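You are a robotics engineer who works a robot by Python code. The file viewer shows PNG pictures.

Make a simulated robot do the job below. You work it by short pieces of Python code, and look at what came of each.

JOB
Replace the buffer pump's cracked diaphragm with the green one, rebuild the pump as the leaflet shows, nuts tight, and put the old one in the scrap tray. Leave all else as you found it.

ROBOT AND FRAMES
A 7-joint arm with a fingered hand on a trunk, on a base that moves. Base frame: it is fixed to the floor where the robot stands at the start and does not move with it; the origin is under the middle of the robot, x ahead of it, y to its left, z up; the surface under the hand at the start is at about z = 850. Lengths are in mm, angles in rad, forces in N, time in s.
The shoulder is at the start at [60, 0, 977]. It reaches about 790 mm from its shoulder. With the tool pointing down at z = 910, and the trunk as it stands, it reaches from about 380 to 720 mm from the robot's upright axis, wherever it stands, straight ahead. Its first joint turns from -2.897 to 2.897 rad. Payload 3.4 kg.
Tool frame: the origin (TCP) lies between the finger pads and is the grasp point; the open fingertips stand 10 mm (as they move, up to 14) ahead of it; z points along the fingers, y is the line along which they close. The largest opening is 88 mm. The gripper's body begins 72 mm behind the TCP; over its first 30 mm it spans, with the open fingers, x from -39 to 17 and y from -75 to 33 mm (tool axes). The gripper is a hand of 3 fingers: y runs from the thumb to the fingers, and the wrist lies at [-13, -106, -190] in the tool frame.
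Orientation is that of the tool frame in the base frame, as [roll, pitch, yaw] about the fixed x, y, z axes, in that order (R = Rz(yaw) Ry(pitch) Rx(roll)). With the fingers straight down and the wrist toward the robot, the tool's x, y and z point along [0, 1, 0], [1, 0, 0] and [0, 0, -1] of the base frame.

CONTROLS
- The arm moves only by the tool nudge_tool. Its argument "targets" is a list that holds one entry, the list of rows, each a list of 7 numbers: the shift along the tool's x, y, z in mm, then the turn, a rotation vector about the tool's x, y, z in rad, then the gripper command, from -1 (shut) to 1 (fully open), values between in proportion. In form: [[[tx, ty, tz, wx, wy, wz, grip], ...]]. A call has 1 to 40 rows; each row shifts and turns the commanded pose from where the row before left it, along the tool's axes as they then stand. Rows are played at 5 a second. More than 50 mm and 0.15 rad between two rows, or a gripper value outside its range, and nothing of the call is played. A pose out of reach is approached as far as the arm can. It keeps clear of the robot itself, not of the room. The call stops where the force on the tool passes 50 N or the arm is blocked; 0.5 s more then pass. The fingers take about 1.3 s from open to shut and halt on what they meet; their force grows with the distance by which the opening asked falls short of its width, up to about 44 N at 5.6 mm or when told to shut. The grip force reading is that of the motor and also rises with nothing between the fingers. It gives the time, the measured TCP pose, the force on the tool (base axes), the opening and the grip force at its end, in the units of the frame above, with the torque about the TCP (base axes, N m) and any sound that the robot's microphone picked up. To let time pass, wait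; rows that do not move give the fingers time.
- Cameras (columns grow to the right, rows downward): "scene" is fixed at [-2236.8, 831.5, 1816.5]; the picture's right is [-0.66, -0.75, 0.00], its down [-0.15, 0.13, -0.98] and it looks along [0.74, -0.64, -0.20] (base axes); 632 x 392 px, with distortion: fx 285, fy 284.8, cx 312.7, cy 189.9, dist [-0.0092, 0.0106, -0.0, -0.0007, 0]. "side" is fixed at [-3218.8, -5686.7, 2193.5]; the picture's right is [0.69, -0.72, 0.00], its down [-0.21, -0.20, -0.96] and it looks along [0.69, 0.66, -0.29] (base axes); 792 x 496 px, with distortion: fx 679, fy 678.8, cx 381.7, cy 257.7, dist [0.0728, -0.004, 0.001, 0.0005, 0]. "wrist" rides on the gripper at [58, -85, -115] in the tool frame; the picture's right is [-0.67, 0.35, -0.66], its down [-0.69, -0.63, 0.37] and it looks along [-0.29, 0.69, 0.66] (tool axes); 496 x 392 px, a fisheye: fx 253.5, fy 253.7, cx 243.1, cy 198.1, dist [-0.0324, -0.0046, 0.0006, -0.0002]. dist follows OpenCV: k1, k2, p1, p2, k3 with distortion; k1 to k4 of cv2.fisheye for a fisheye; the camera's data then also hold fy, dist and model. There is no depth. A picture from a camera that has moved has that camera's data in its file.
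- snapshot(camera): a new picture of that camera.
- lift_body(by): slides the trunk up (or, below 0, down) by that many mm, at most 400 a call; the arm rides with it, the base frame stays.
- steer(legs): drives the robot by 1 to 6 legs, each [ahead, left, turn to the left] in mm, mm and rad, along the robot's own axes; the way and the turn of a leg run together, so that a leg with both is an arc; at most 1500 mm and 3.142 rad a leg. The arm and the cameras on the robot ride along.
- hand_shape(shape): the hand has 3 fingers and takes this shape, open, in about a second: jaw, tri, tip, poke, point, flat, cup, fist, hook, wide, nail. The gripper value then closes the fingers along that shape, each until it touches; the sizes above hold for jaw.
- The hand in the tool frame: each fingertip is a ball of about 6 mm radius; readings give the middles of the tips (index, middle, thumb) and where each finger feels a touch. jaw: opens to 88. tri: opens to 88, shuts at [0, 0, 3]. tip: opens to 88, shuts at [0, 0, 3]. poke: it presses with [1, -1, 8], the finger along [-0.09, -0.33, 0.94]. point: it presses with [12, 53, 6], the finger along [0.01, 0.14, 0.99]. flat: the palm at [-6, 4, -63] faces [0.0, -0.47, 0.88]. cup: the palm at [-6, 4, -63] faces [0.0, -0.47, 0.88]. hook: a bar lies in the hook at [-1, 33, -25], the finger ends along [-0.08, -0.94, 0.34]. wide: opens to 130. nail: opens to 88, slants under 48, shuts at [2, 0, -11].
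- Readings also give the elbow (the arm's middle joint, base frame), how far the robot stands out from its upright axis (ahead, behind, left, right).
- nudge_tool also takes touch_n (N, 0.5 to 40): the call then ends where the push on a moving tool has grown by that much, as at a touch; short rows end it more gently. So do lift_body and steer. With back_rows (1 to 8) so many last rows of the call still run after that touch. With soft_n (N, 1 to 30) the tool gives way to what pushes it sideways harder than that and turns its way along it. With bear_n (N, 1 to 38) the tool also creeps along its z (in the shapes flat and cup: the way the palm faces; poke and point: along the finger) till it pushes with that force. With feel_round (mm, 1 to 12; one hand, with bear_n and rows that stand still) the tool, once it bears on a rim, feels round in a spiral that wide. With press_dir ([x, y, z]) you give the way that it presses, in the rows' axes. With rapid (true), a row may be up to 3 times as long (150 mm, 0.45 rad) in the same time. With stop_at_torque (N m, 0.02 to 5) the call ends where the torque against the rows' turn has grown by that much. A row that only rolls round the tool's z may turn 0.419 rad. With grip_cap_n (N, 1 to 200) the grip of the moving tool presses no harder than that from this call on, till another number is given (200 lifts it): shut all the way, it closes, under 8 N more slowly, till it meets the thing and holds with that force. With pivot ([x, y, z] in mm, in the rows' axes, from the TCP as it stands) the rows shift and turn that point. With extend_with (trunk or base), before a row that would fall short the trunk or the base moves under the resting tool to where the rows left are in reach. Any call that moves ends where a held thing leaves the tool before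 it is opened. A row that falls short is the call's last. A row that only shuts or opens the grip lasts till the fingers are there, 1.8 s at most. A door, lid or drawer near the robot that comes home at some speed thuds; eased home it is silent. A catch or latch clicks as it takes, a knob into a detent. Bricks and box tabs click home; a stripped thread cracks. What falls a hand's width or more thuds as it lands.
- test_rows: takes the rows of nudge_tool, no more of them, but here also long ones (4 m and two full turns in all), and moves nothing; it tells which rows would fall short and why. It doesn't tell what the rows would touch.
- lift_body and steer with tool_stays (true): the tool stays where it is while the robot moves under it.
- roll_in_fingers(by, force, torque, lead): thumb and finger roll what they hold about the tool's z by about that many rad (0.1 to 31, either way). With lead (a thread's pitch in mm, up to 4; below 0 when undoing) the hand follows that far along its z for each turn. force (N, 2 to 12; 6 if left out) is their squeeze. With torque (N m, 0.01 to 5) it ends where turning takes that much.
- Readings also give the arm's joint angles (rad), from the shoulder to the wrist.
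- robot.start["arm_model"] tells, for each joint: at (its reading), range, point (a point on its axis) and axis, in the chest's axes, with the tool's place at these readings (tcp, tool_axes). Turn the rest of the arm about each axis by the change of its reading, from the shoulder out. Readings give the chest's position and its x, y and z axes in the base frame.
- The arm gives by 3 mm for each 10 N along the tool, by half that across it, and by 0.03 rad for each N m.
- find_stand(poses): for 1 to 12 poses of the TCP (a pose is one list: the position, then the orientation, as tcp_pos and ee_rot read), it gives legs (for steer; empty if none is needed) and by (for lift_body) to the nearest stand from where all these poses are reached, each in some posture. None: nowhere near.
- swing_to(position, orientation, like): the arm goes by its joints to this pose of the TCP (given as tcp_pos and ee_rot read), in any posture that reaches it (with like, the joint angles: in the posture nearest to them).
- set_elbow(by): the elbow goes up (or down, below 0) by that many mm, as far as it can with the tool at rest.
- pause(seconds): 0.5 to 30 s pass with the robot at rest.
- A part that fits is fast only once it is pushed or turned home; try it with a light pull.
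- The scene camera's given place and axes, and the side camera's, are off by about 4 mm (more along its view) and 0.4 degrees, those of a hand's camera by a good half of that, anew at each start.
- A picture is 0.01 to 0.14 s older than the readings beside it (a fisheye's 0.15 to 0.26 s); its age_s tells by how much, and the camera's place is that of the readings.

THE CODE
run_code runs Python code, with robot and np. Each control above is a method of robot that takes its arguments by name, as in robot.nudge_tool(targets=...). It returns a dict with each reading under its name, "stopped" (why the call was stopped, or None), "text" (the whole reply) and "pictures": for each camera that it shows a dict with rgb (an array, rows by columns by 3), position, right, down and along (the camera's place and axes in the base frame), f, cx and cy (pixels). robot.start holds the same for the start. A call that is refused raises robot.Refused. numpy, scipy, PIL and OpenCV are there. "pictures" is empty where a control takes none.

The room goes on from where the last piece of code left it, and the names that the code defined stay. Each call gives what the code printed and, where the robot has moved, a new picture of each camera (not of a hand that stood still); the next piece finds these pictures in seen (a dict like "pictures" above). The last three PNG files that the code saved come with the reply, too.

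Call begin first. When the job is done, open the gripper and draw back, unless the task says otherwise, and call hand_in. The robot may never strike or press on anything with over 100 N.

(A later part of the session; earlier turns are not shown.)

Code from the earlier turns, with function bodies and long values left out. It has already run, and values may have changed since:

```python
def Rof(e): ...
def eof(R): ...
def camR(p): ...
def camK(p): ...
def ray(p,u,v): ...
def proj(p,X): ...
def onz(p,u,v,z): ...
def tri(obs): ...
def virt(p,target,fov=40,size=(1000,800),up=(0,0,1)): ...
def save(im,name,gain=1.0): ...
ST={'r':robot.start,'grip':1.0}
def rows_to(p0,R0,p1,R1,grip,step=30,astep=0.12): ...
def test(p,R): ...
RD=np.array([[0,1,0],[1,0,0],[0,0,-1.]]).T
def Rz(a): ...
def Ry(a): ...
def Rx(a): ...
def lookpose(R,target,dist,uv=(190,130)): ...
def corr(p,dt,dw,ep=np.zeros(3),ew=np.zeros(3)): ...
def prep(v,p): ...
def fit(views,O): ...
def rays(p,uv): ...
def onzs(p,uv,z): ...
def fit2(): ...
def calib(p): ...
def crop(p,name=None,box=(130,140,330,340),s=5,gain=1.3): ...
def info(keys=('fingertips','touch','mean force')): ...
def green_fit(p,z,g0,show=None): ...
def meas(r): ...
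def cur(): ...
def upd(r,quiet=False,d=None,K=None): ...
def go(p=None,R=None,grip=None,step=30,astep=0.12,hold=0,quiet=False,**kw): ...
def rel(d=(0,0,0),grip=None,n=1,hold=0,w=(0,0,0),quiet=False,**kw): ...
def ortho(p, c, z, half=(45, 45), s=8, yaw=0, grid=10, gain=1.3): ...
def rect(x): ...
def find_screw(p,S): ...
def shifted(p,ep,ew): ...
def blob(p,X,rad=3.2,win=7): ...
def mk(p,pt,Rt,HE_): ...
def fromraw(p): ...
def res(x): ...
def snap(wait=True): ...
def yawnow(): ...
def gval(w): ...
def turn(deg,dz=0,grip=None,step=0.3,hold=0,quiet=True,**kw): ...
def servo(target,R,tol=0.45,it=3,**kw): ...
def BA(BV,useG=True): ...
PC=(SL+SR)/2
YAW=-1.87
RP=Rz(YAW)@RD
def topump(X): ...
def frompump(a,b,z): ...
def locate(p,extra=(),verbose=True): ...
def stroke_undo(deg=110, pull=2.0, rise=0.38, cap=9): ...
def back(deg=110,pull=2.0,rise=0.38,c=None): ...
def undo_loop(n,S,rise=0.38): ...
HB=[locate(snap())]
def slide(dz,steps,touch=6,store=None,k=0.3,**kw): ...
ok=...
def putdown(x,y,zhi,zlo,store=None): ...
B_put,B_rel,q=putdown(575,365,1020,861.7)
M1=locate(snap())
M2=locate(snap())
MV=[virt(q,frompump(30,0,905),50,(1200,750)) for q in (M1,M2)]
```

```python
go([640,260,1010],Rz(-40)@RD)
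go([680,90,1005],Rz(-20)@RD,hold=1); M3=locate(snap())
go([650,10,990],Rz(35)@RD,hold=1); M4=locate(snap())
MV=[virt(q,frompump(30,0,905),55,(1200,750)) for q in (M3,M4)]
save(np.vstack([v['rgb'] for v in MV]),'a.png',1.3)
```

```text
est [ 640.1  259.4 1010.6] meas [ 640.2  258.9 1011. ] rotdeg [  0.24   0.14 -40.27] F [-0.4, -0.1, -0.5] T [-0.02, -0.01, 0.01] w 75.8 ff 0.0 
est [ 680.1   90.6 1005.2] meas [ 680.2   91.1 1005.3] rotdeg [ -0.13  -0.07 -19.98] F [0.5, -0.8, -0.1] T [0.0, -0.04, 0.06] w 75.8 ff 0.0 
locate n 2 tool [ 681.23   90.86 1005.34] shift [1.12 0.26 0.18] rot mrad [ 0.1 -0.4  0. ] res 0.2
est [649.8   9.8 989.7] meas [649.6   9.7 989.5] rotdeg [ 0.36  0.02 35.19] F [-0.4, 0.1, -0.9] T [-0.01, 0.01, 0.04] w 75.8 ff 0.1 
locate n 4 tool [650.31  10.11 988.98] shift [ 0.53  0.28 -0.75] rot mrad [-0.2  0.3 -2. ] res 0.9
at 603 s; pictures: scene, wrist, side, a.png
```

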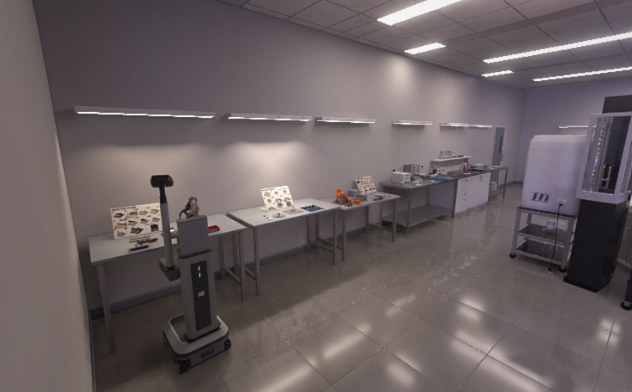

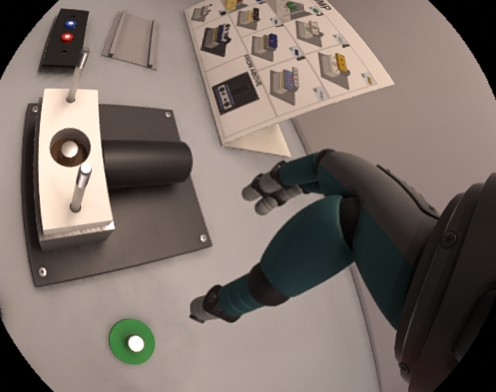

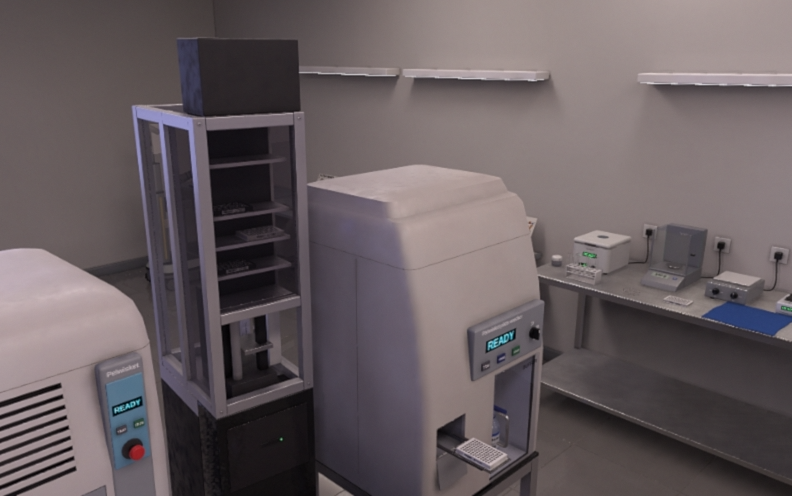

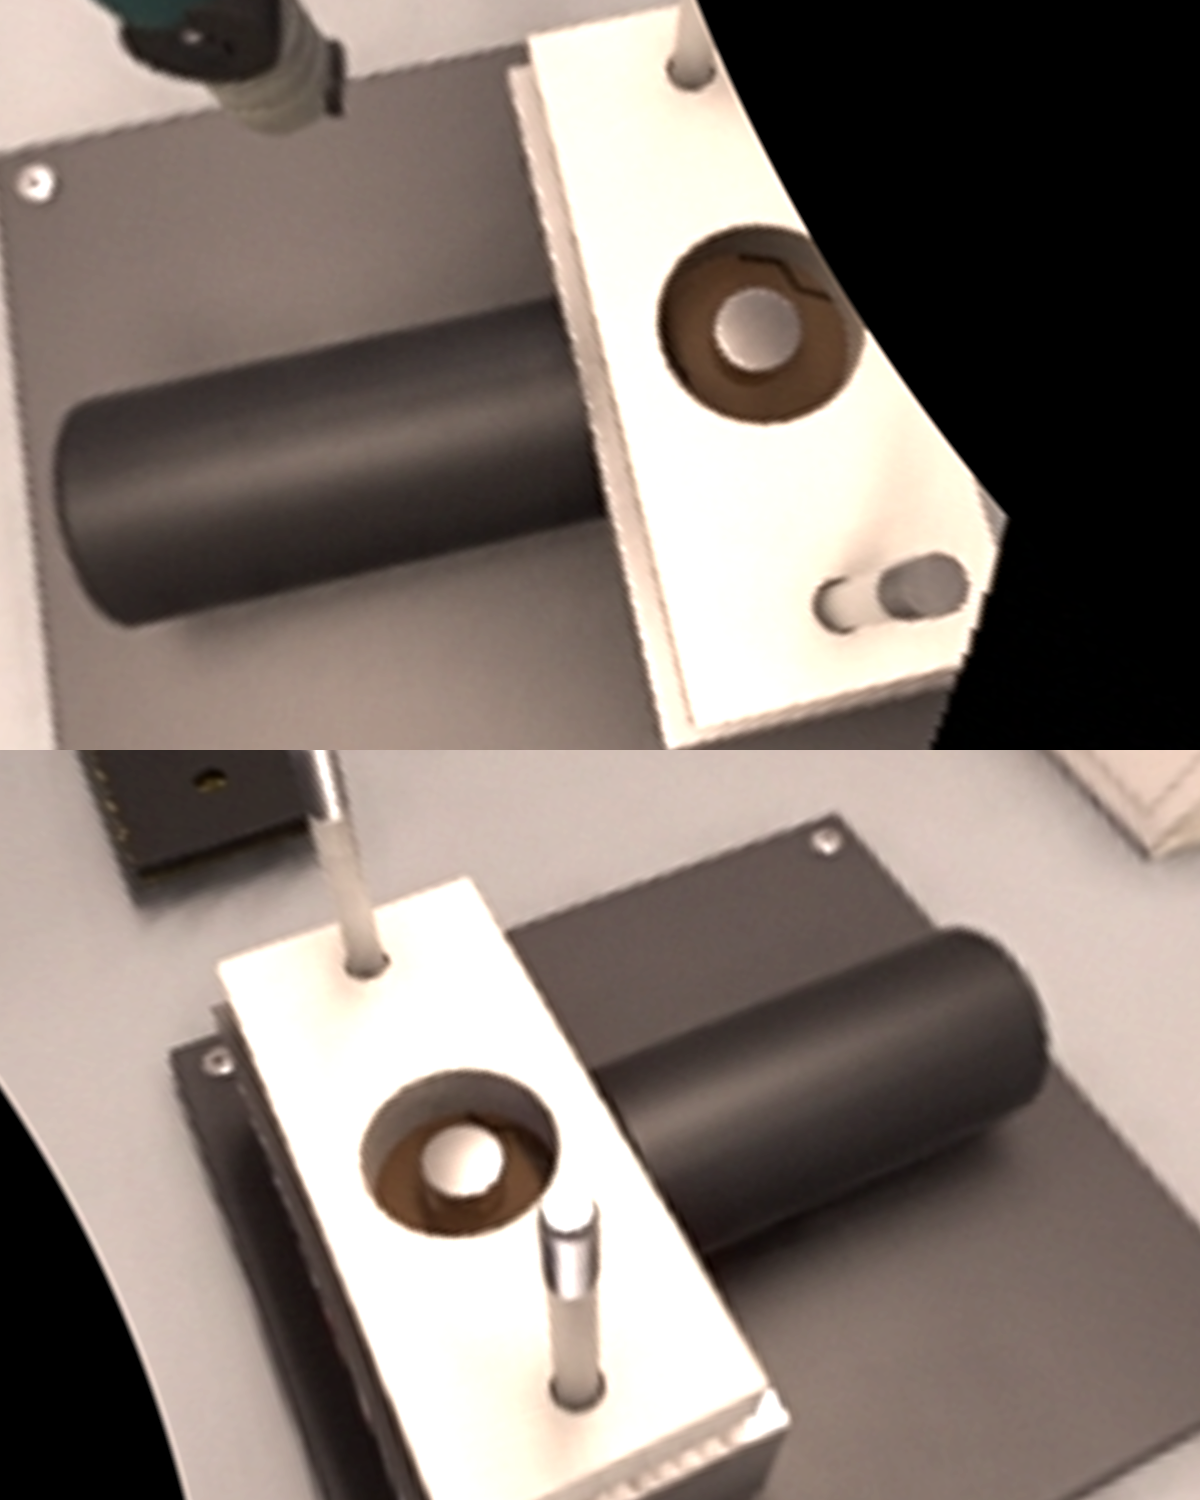

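```python
for n,a,b in [('Lhole',(843,605),(366,213)),('Rhole',(691,70),(578,642)),('BR',(529,37),(770,636)),('hub',(757,329),(463,410)),('bodyBR',(509,70),(791,669))]:
    X,e=tri([(MV[0],*a),(MV[1],*b)]); print(n,topump(X).round(1),np.abs(e).max().round(1))
go([PC[0],PC[1],1005],RP,grip=gval(76)); W0=locate(snap())
go([PC[0],PC[1],935],RP,step=10)
go([PC[0],PC[1],913.3],RP,step=4,hold=1,touch_n=3); info()
q=servo([PC[0],PC[1],913.3],RP,tol=0.6); HC0=q; info()
save(virt(q,q['ptool']+[0,10,0],75,(1200,900)),'a.png',1.1)
```

```text
Lhole [ -0.2  51.6 917.1] 1.8
Rhole [ -0.1 -52.8 915.4] 1.3
BR [ 29.  -66.3 916.4] 1.6
hub [  0.4  -0.2 912.6] 1.0
bodyBR [ 33.7 -69.  901. ] 2.5
est [ 577.2  126.  1004.5] meas [ 576.6  126.5 1004.1] rotdeg [-0.35 -0.26 -2.28] F [0.0, 0.1, 0.2] T [0.0, 0.0, 0.01] w 75.8 ff 0.0 
locate n 4 tool [ 577.32  125.92 1004.56] shift [ 0.15 -0.08  0.06] rot mrad [ 0.2 -0.7  1. ] res 0.8
est [578.3 124.7 935.2] meas [578.7 124.2 935.3] rotdeg [ 0.06  0.15 -1.59] F [0.2, 0.1, -0.1] T [-0.02, -0.01, 0.01] w 75.8 ff 0.0 
est [577.5 125.7 913.6] meas [576.8 126.5 914.4] rotdeg [-0.06  0.03 -1.82] F [0.0, 1.0, 2.7] T [0.01, -0.17, -0.02] w 75.7 ff 0.0 
    fingertips: [[7.0, 43.7, 2.9], [-6.5, 44.2, 3.2], [0.0, -45.0, 3.1]]
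    touch: [-, [-3.0, 44.2, 9.8], -]
locate n 3 tool [578.4  125.22 914.29] shift [ 0.86 -0.5   0.66] rot mrad [ 0.3 -1.7  2.3] res 1.1
locate n 3 tool [578.12 125.37 913.92] shift [ 1.34 -0.74  0.87] rot mrad [ 0.3 -1.3  0.7] res 0.7
locate n 3 tool [578.17 125.5  914.13] shift [ 1.65 -0.62  1.7 ] rot mrad [ 0.3 -1.3  0.3] res 0.8
locate n 3 tool [577.7  125.07 913.92] shift [ 0.81 -0.85  1.57] rot mrad [ 0.5 -1.8  1. ] res 0.9
    fingertips: [[7.0, 43.7, 2.9], [-6.5, 44.2, 3.2], [0.0, -45.0, 3.1]]
    touch: [-, [-2.7, 46.2, 10.5], -]
at 613 s; pictures: scene, wrist, side, a.png
```

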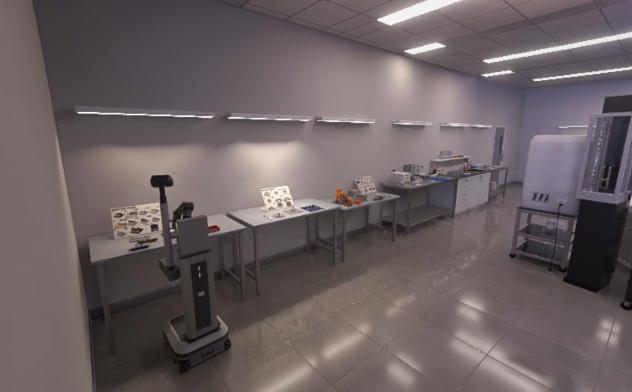

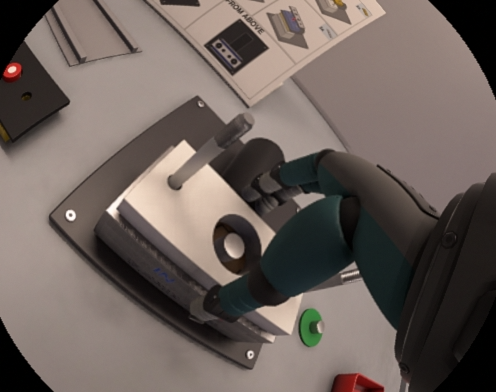

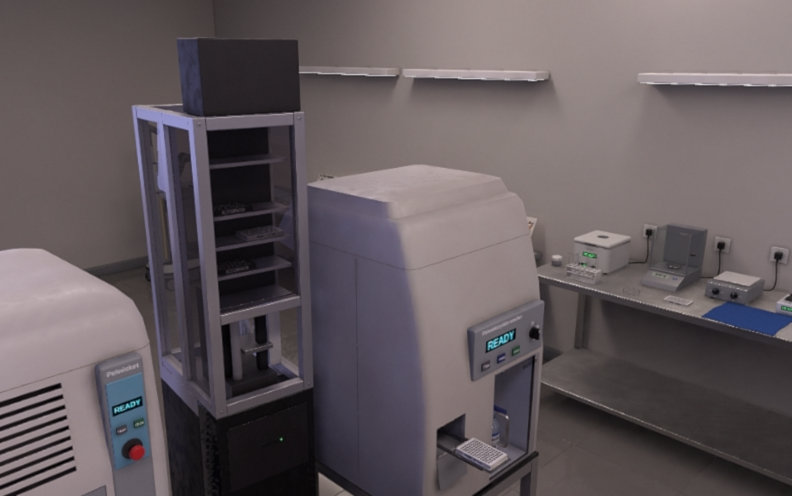

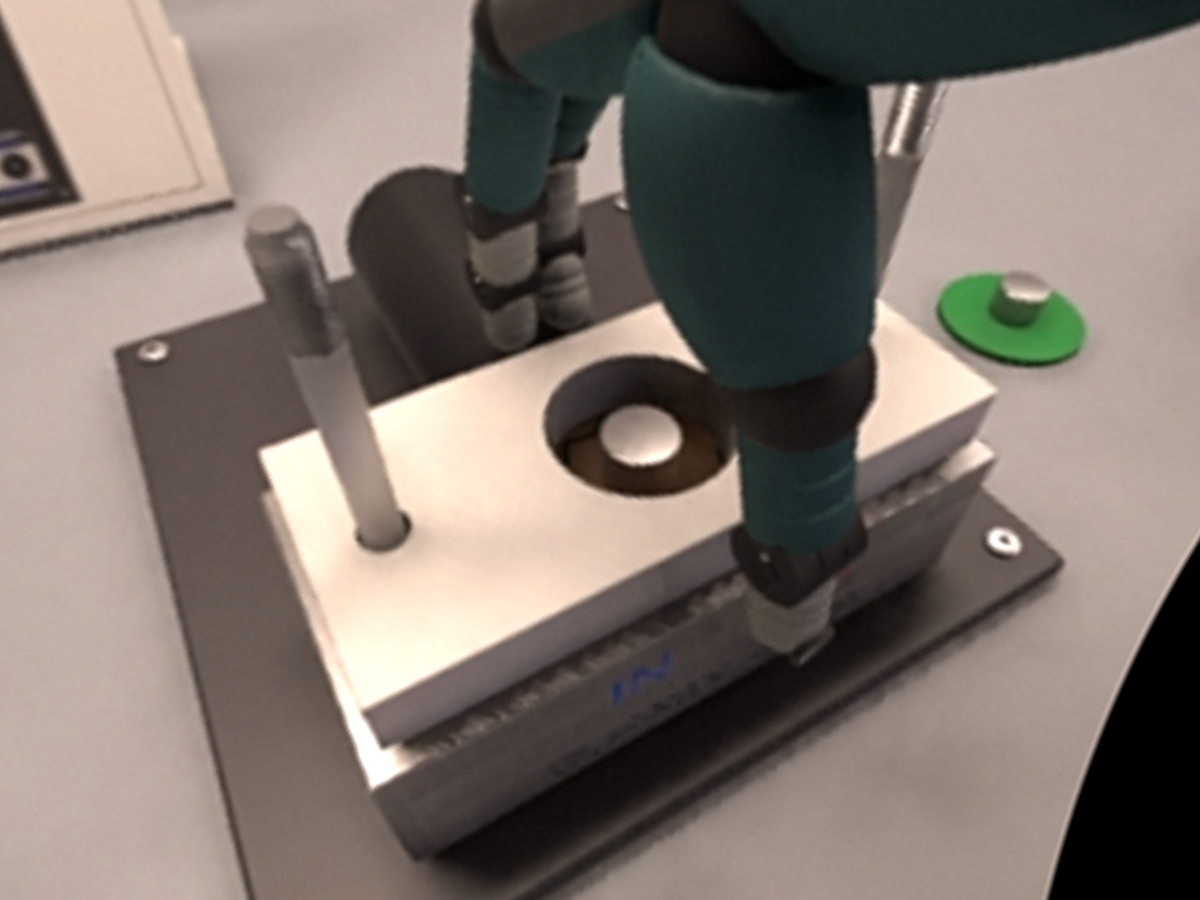

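```python
for i in range(5):
    r=rel([0,0,1.2],hold=3); info(('touch',))
    if 'touch' not in r['text']: break
r=rel([0,0,0.5],hold=2); q=locate(snap())
rel(grip=-1,hold=3,grip_cap_n=10); info()
HC=[locate(snap())]
ok=slide(4,2,store=HC); info()
save(np.vstack([virt(q,q['ptool']+[0,10,0],75,(1200,750))['rgb'] for q in (HC[0],HC[-1])]),'a.png',1.1)
```

```text
est [577.3 125.9 913.7] meas [578.4 125.8 913.9] rotdeg [-0.12 -0.26 -1.76] F [0.41, -0.03, 4.36] T [-0.05, -0.21, 0.0] w 75.9 ff 0.0 
    touch: [-, [-3.3, 45.3, 9.4], -]
est [577.7 125.7 914.8] meas [578.5 125.2 914.6] rotdeg [-0.06 -0.2  -1.71] F [0.58, -0.97, 3.69] T [0.0, -0.16, -0.04] w 76.9 ff 0.1 
    touch: [-, [-3.0, 45.6, 9.6], -]
est [577.4 125.3 915.7] meas [576.6 124.5 915. ] rotdeg [ 0.    0.26 -1.65] F [0.18, -0.35, 0.27] T [0.0, -0.02, 0.04] w 75.6 ff 0.0 
est [577.4 125.3 916.2] meas [576.6 124.5 915. ] rotdeg [ 0.    0.26 -1.65] F [0.26, 0.07, 0.28] T [0.03, -0.03, 0.0] w 76.2 ff 0.1 
locate n 3 tool [577.26 124.82 915.17] shift [-0.1  -0.5  -1.02] rot mrad [ 0.3 -0.7  0.4] res 0.4
est [577.2 125.  915.8] meas [576.7 124.4 914.8] rotdeg [ 0.    0.26 -1.65] F [0.21, 0.05, -0.1] T [0.0, 0.0, 0.0] w 53.8 ff 9.8 
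    mean force: [0.21, 0.05, -0.1]
    fingertips: [[7.1, 33.0, 3.0], [-7.5, 33.4, 3.1], [-0.5, -32.9, 2.7]]
    touch: [[6.5, 28.6, 3.3], [-7.2, 29.3, 2.7], [-0.1, -29.2, 3.6]]
locate n 3 tool [577.4  124.79 914.86] shift [ 0.24 -0.25 -0.91] rot mrad [ 0.2 -0.6  0.6] res 0.5
est [577.1 124.9 919.3] meas [577.  124.6 918.3] rotdeg [ 0.    0.26 -1.65] F [0.17, -0.12, -1.26] T [0.0, 0.0, 0.02] w 53.8 ff 10.3 
est [577.3 125.  923.3] meas [577.6 125.2 923.3] rotdeg [ 0.    0.26 -1.65] F [-0.02, -0.05, -1.88] T [0.01, 0.01, -0.07] w 53.6 ff 9.8 
    mean force: [-0.02, -0.05, -1.88]
    fingertips: [[7.1, 33.0, 3.0], [-7.5, 33.4, 3.1], [-0.5, -32.9, 2.7]]
    touch: [[6.8, 29.3, 2.6], [-6.6, 29.1, 4.0], [0.1, -29.4, 2.4]]
at 622 s; pictures: scene, wrist, side, a.png
```

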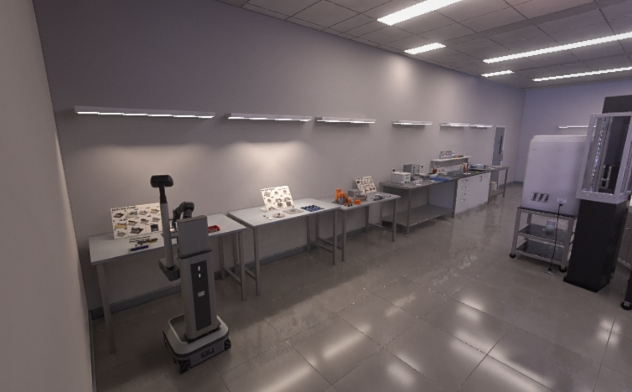

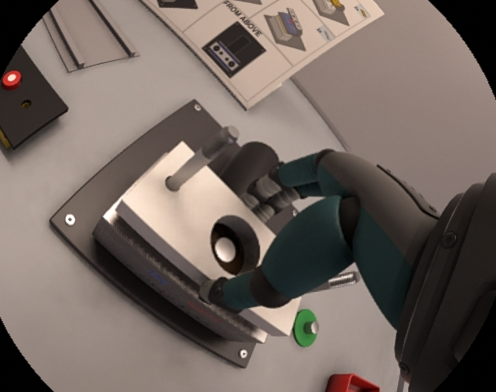

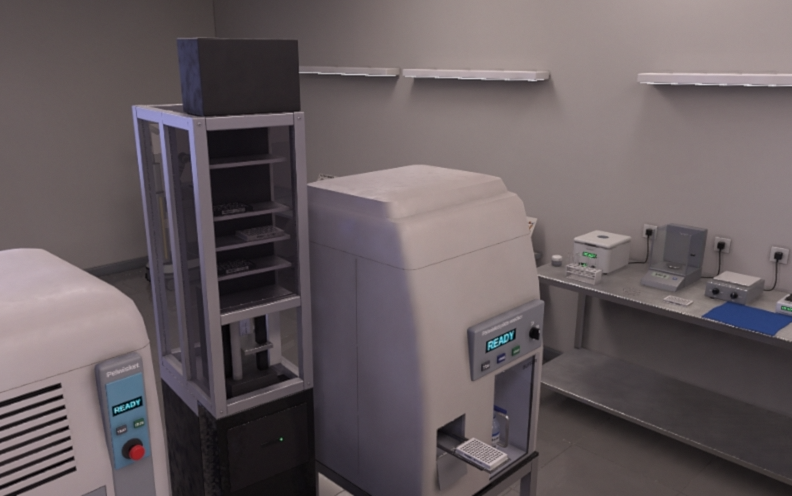

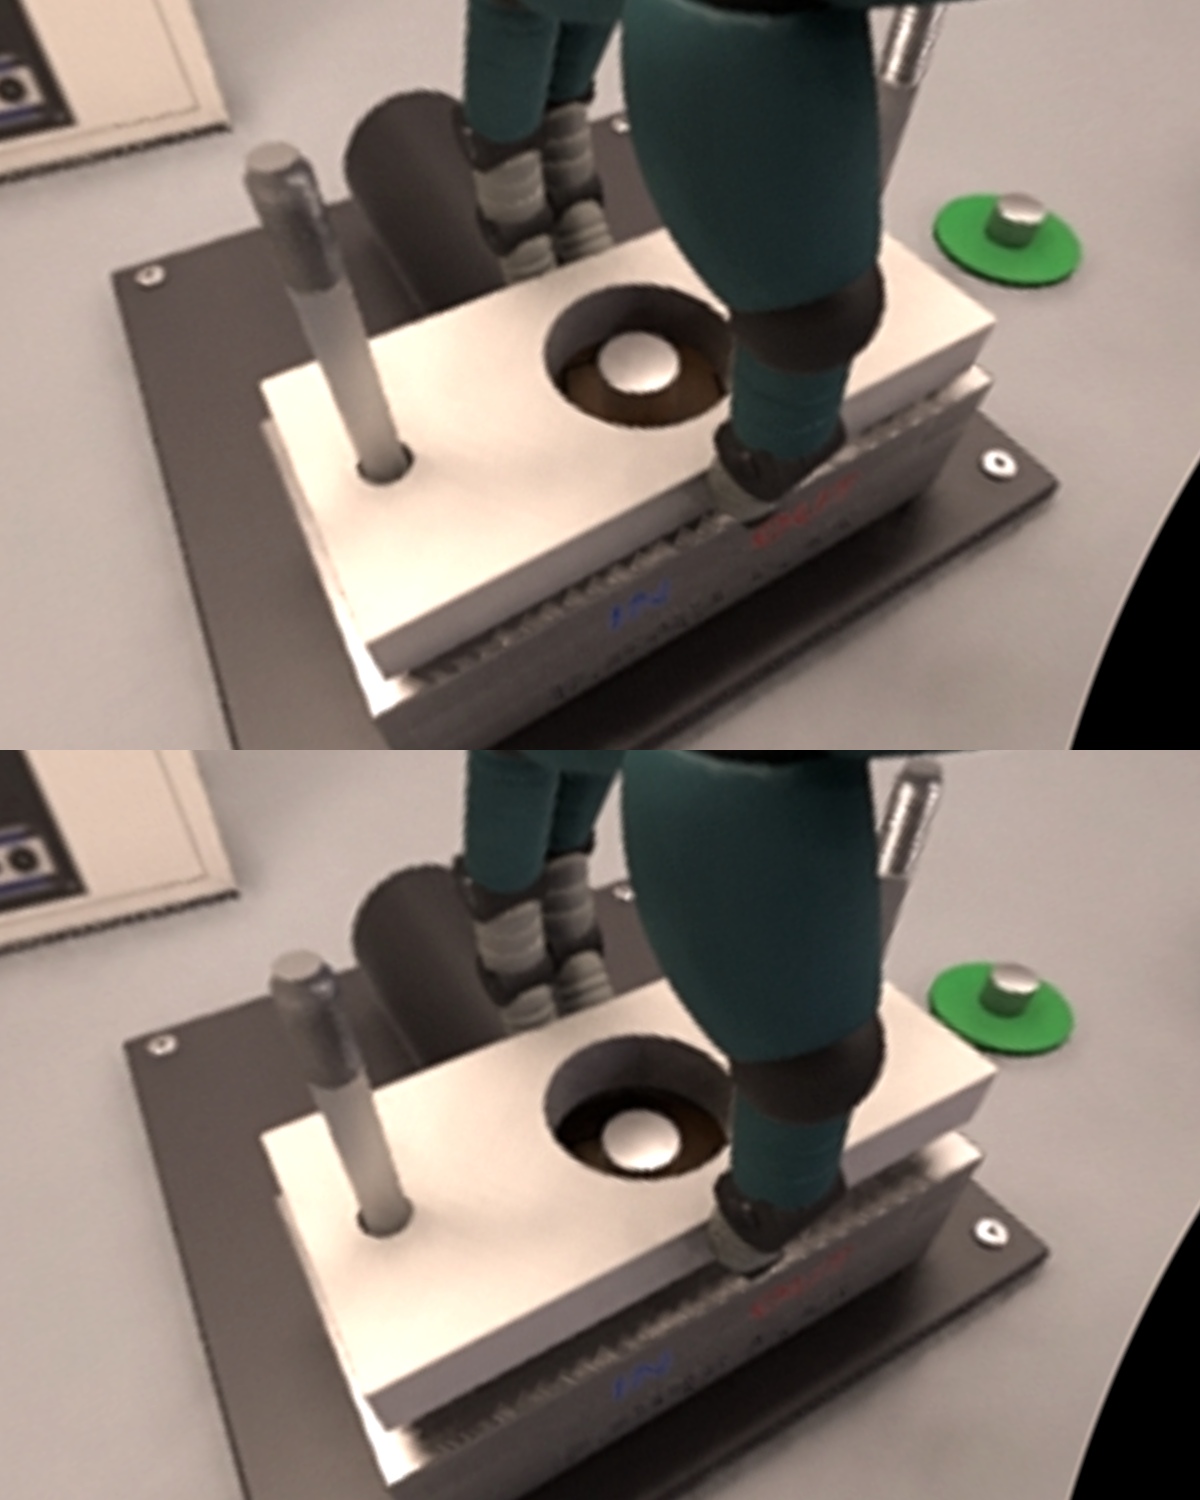

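```python
ok=slide(9,8,store=HC)
if ok: ok=slide(18,1,store=HC)
info()
if ok:
    C_put,C_rel,q=putdown(465,255,1015,864)
    save(np.vstack([ortho(q_,[465,255],865.5,(45,95),7,yaw=YAW,gain=1.0) for q_ in (C_put,q)]),'a.png')
```

```text
est [577.4 125.  932. ] meas [577.8 125.  931.3] rotdeg [ 0.    0.26 -1.65] F [-0.01, 0.0, -1.37] T [0.02, -0.04, -0.02] w 53.6 ff 9.9 
est [577.6 125.  941. ] meas [578.  124.9 941.1] rotdeg [ 0.    0.26 -1.65] F [0.21, 0.06, -1.47] T [0.0, 0.01, 0.02] w 53.6 ff 9.7 
est [577.1 125.  949.5] meas [576.  125.1 948.4] rotdeg [ 0.    0.26 -1.65] F [0.05, -0.05, -1.34] T [0.02, 0.01, 0.0] w 53.4 ff 10.5 
est [577.1 125.2 958.5] meas [577.  125.7 958.5] rotdeg [ 0.    0.26 -1.65] F [0.07, -0.44, -1.39] T [0.01, 0.02, 0.03] w 53.4 ff 9.9 
est [577.6 125.1 967.2] meas [578.8 124.9 966.5] rotdeg [ 0.    0.26 -1.65] F [0.15, -0.06, -1.32] T [0.0, 0.02, 0.02] w 53.4 ff 10.2 
est [577.4 125.  976.1] meas [576.9 124.6 975.8] rotdeg [ 0.    0.26 -1.65] F [0.4, 0.11, -1.39] T [-0.02, -0.03, -0.04] w 53.4 ff 10.2 
est [577.4 124.7 984.9] meas [577.3 124.  984.6] rotdeg [ 0.    0.26 -1.65] F [0.17, -0.12, -1.44] T [0.02, -0.03, -0.02] w 53.7 ff 9.4 
est [577.7 124.8 993.6] meas [578.4 125.2 992.7] rotdeg [ 0.    0.26 -1.65] F [-0.02, 0.06, -1.37] T [0.02, -0.01, -0.01] w 53.7 ff 10.3 
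est [ 577.8  125.2 1011.6] meas [ 578.2  125.9 1011.7] rotdeg [ 0.    0.26 -1.65] F [0.39, -0.06, -1.37] T [0.02, 0.03, -0.01] w 53.7 ff 10.3 
    mean force: [0.39, -0.06, -1.37]
    fingertips: [[7.5, 33.1, 3.4], [-6.9, 33.3, 3.6], [0.7, -33.0, 2.4]]
    touch: [[7.1, 29.0, 3.9], [-7.2, 29.4, 3.1], [0.4, -28.8, 3.1]]
est [ 463.6  254.8 1015.5] meas [ 462.5  254.7 1015.9] rotdeg [-0.17 -0.03 -2.22] F [0.1, 1.0, -1.6] T [-0.01, -0.01, -0.04] w 53.7 ff 10.2 
est [466.  255.6 876.1] meas [466.9 256.1 876.2] rotdeg [ 0.17 -0.38 -1.59] F [0.27, -0.04, -2.05] T [-0.01, -0.02, 0.0] w 53.7 ff 10.1 
est [465.2 255.3 866.3] meas [465.2 255.3 866.3] rotdeg [ 0.17 -0.27 -1.59] F [-0.6, 0.0, -1.4] T [0.03, 0.02, 0.01] w 53.7 ff 9.8 STOP stopped in row 11: the force on the tool changed by as much as was asked; the commanded po
est [465.6 255.5 866.1] meas [466.5 256.  865.5] rotdeg [ 0.17 -0.38 -1.59] F [0.01, 0.0, -1.31] T [-0.01, 0.0, -0.01] w 53.7 ff 10.4 
est [465.8 255.6 865.2] meas [466.3 255.7 865.2] rotdeg [ 0.17 -0.38 -1.59] F [0.24, 0.91, 2.19] T [0.01, 0.04, -0.02] w 53.7 ff 9.7 
    mean force: [0.24, 0.91, 2.19]
    fingertips: [[7.5, 33.1, 3.4], [-6.9, 33.3, 3.6], [-0.8, -32.5, 3.2]]
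    touch: [[6.1, 29.4, 4.1], [-6.4, 28.7, 4.1], [-0.2, -29.2, 3.1]]
est [466.  255.6 865.3] meas [466.6 255.7 865.4] rotdeg [ 0.17 -0.38 -1.59] F [0.2, -0.08, 0.0] T [0.01, -0.02, 0.02] w 77.3 ff 0.1 
est [466.2 255.5 914.7] meas [466.3 255.5 914.3] rotdeg [ 0.17 -0.38 -1.59] F [-0.4, 0.5, -0.3] T [0.01, 0.01, 0.01] w 77.3 ff 0.1
at 653 s; pictures: scene, wrist, side, a.png
```

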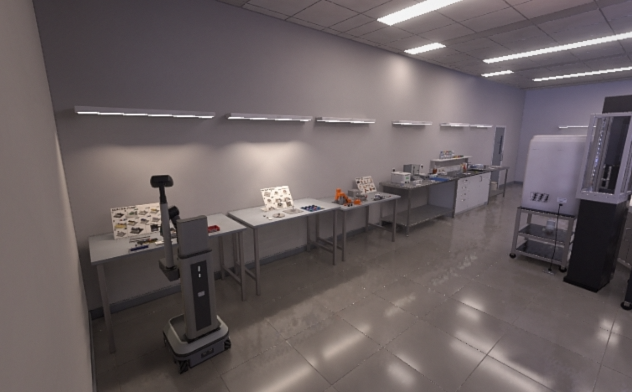

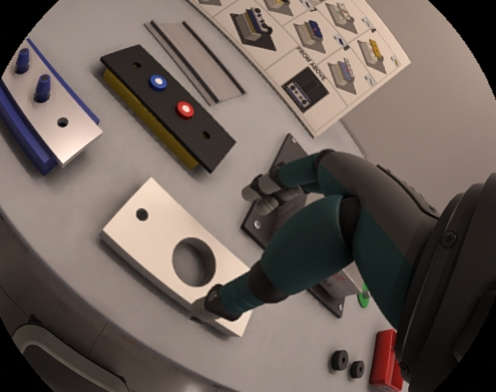

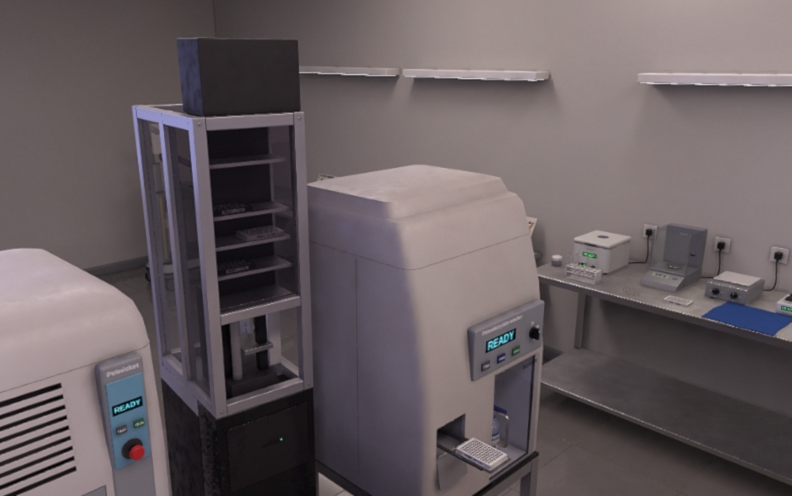

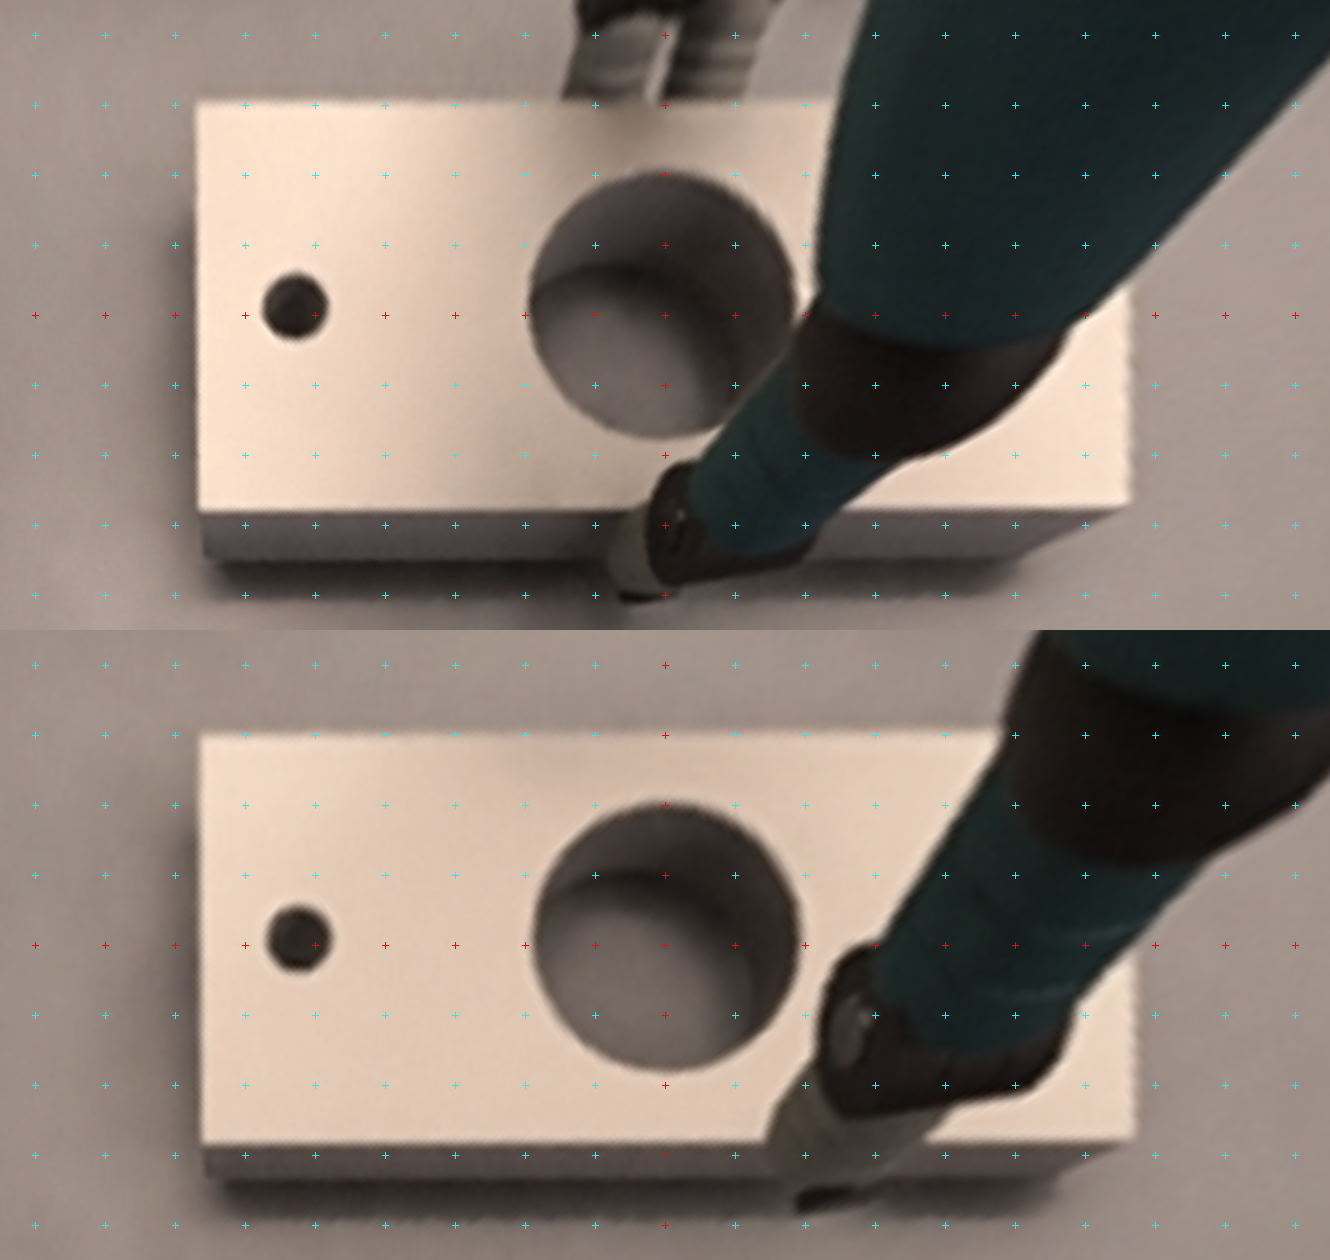

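```python
go([465,255,1010],RP)
upd(robot.hand_shape(shape='tip'),True)
go([PC[0],PC[1],1005],RP,grip=gval(33),hold=1); D0=locate(snap())
go([PC[0],PC[1],945],RP,step=10,hold=1); D1=locate(snap())
save(np.hstack([ortho(D0,PC,900.5,(40,40),9,yaw=YAW,grid=5,gain=1.3),ortho(D1,PC,900.5,(40,40),9,yaw=YAW,grid=5,gain=1.3)]),'a.png')
save(np.hstack([ortho(D0,PC,912.6,(20,20),18,yaw=YAW,grid=2,gain=1.0),ortho(D1,PC,912.6,(20,20),18,yaw=YAW,grid=2,gain=1.0)]),'b.png')
```

```text
est [ 465.   255.2 1010.7] meas [ 465.   255.4 1011.3] rotdeg [ 0.01  0.38 -2.05] F [-0.2, 1.0, -0.1] T [0.0, 0.0, 0.02] w 77.3 ff 0.1 
est [ 578.2  125.7 1004. ] meas [ 578.5  125.9 1003.1] rotdeg [-0.22  0.27 -2.17] F [0.0, 0.4, 0.2] T [0.0, -0.05, -0.01] w 31.8 ff 0.1 
locate n 4 tool [ 578.3   125.15 1004.04] shift [ 0.09 -0.52  0.08] rot mrad [-0.4 -1.1  0.9] res 0.9
est [577.5 124.1 945.9] meas [577.2 123.  946.7] rotdeg [ 0.11 -0.09 -1.59] F [0.3, -0.5, -0.2] T [0.0, 0.01, 0.0] w 31.6 ff 0.0 
locate n 3 tool [578.   123.94 944.72] shift [ 0.5  -0.13 -1.21] rot mrad [ 0.6 -1.2  0.4] res 0.7
at 660 s; pictures: scene, wrist, side, a.png, b.png
```

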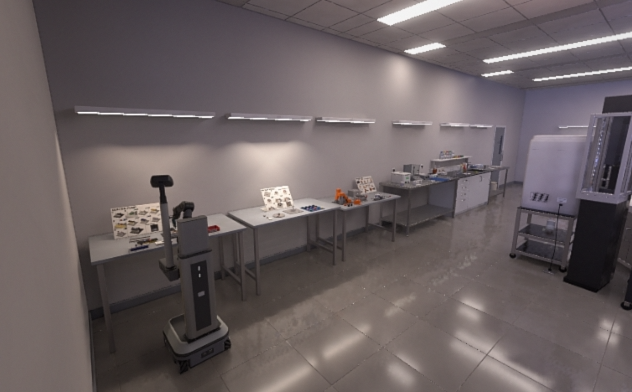

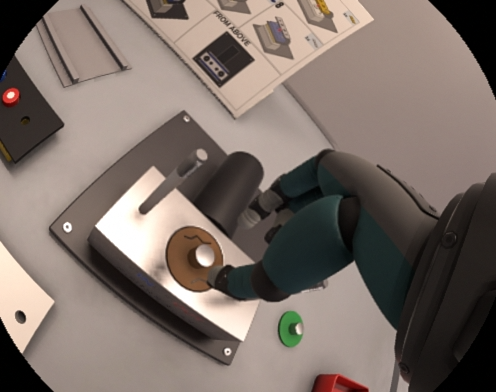

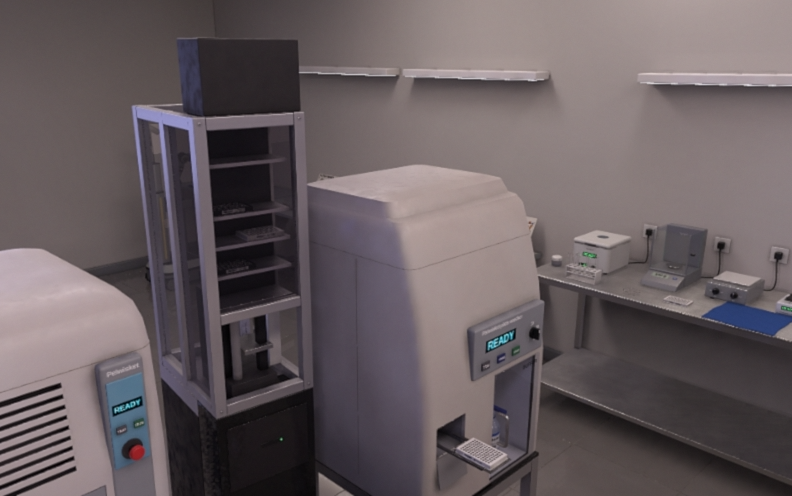

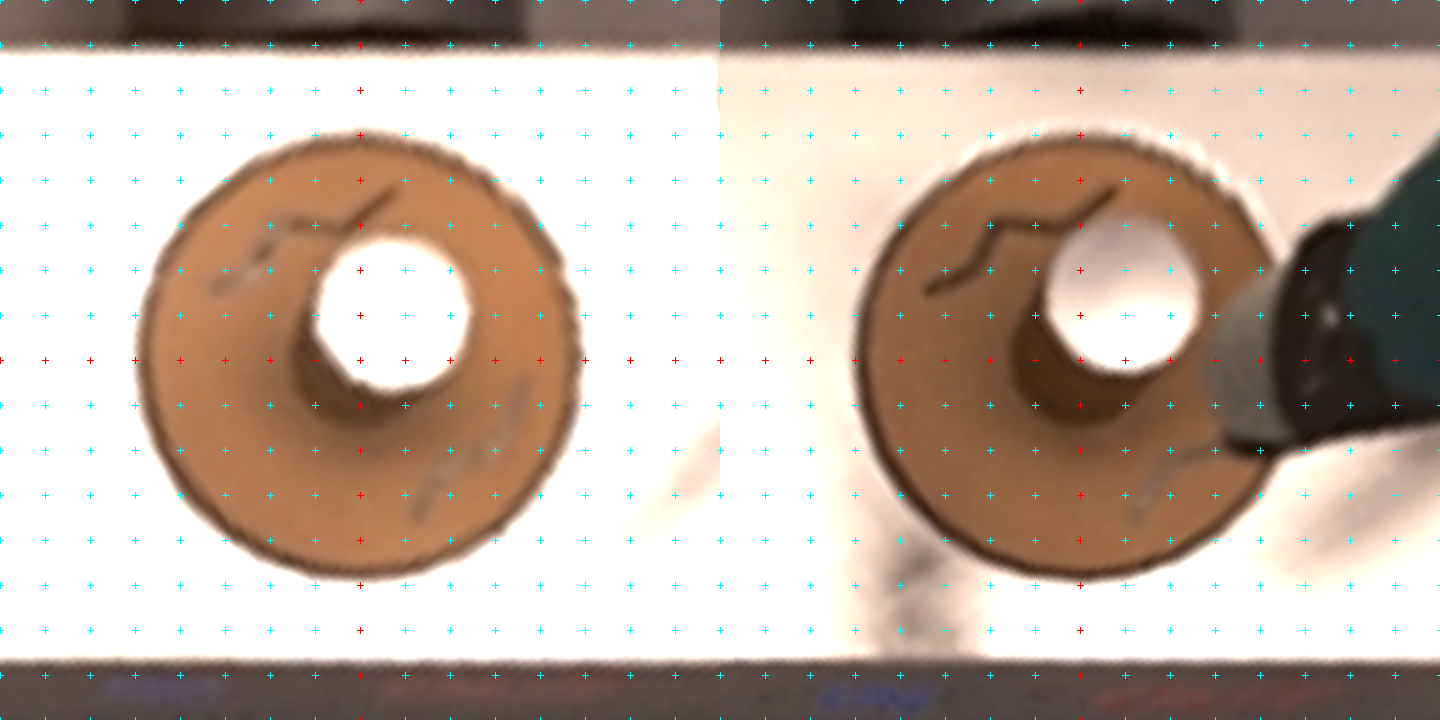

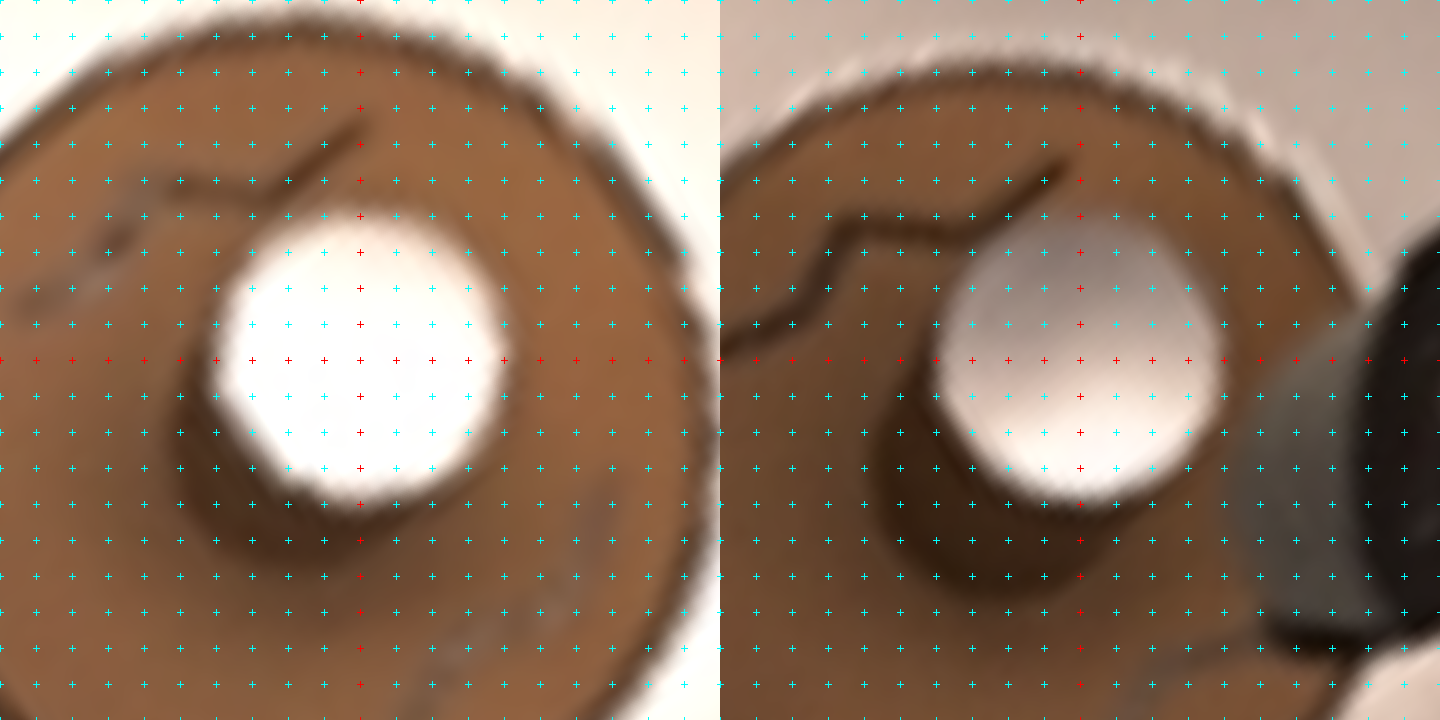

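```python
go([PC[0],PC[1]+0.5,920],RP,step=6)
go([PC[0],PC[1]+0.3,913.2],RP,step=3,hold=1,touch_n=3); info()
q=servo([PC[0],PC[1],912.8],RP,tol=0.7,it=2); info(); D2=q
rel(grip=-1,hold=3,grip_cap_n=8); info(); D3=locate(snap())
ok=slide(4,2)
rel([0,0,22],n=4,hold=2); info()
q=locate(snap()); save(virt(q,q['ptool']+[0,0,-20],50,(1200,900)),'a.png',1.1)
```

```text
est [578.4 126.  920.1] meas [579.8 126.2 920.2] rotdeg [ 0.06 -0.03 -2.05] F [0.1, -0.5, -0.8] T [0.01, 0.0, -0.01] w 31.6 ff 0.1 
est [577.8 125.3 912.7] meas [577.6 124.3 911.5] rotdeg [ 0.17 -0.09 -1.94] F [-0.2, -0.9, -0.3] T [0.03, -0.03, -0.01] w 31.6 ff 0.1 
    fingertips: [[0.5, 23.1, 4.0], [-7.7, -4.0, -39.0], [0.5, -22.7, 2.6]]
locate n 3 tool [578.23 126.22 911.49] shift [ 0.45  0.95 -1.2 ] rot mrad [ 0.4 -0.4 -0.2] res 0.3
locate n 3 tool [578.53 126.25 913.28] shift [ 1.07  1.04 -0.57] rot mrad [ 0.6 -1.2  1.8] res 0.8
locate n 3 tool [577.58 124.67 912.77] shift [ 0.79  0.27 -0.4 ] rot mrad [-0.1 -0.6  1.9] res 1.0
    fingertips: [[0.5, 23.1, 4.0], [-7.7, -4.0, -39.0], [0.5, -22.7, 2.6]]
est [577.2 124.4 913. ] meas [578.3 124.5 912.7] rotdeg [ 0.11 -0.09 -2.17] F [0.31, -0.14, 0.04] T [-0.02, 0.02, 0.02] w 10.4 ff 3.6 
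    mean force: [0.31, -0.14, 0.04]
    fingertips: [[0.0, 12.0, 5.2], [-8.3, -3.3, -45.1], [0.0, -13.0, 3.1]]
    touch: [[1.4, 7.9, 4.2], -, [0.8, -8.4, 2.7]]
locate n 3 tool [577.71 124.73 912.61] shift [ 0.46  0.31 -0.42] rot mrad [-0.  -0.8  2.1] res 0.9
est [577.3 124.7 917.1] meas [577.5 125.2 917.2] rotdeg [ 0.11 -0.21 -2.11] F [0.59, -0.3, -0.57] T [0.0, -0.02, -0.01] w 10.1 ff 4.1 
est [577.3 124.7 921.3] meas [577.4 124.7 921.7] rotdeg [ 0.11 -0.21 -2.11] F [-0.05, 0.22, -0.2] T [-0.04, 0.0, 0.06] w 10.4 ff 4.0 
est [577.4 125.1 942.9] meas [577.5 126.2 941.9] rotdeg [ 0.11 -0.09 -2.11] F [-0.26, -0.44, -0.24] T [-0.01, 0.02, -0.01] w 10.4 ff 3.8 
    mean force: [-0.26, -0.44, -0.24]
    fingertips: [[-0.4, 11.4, 5.1], [-8.3, -3.3, -45.1], [0.0, -13.0, 3.1]]
    touch: [[1.3, 7.5, 4.9], -, [-0.1, -7.6, 2.7]]
locate n 3 tool [577.3  125.57 942.2 ] shift [-0.09  0.44 -0.66] rot mrad [ 0.3 -0.7  0.8] res 0.8
at 672 s; pictures: scene, wrist, side, a.png
```

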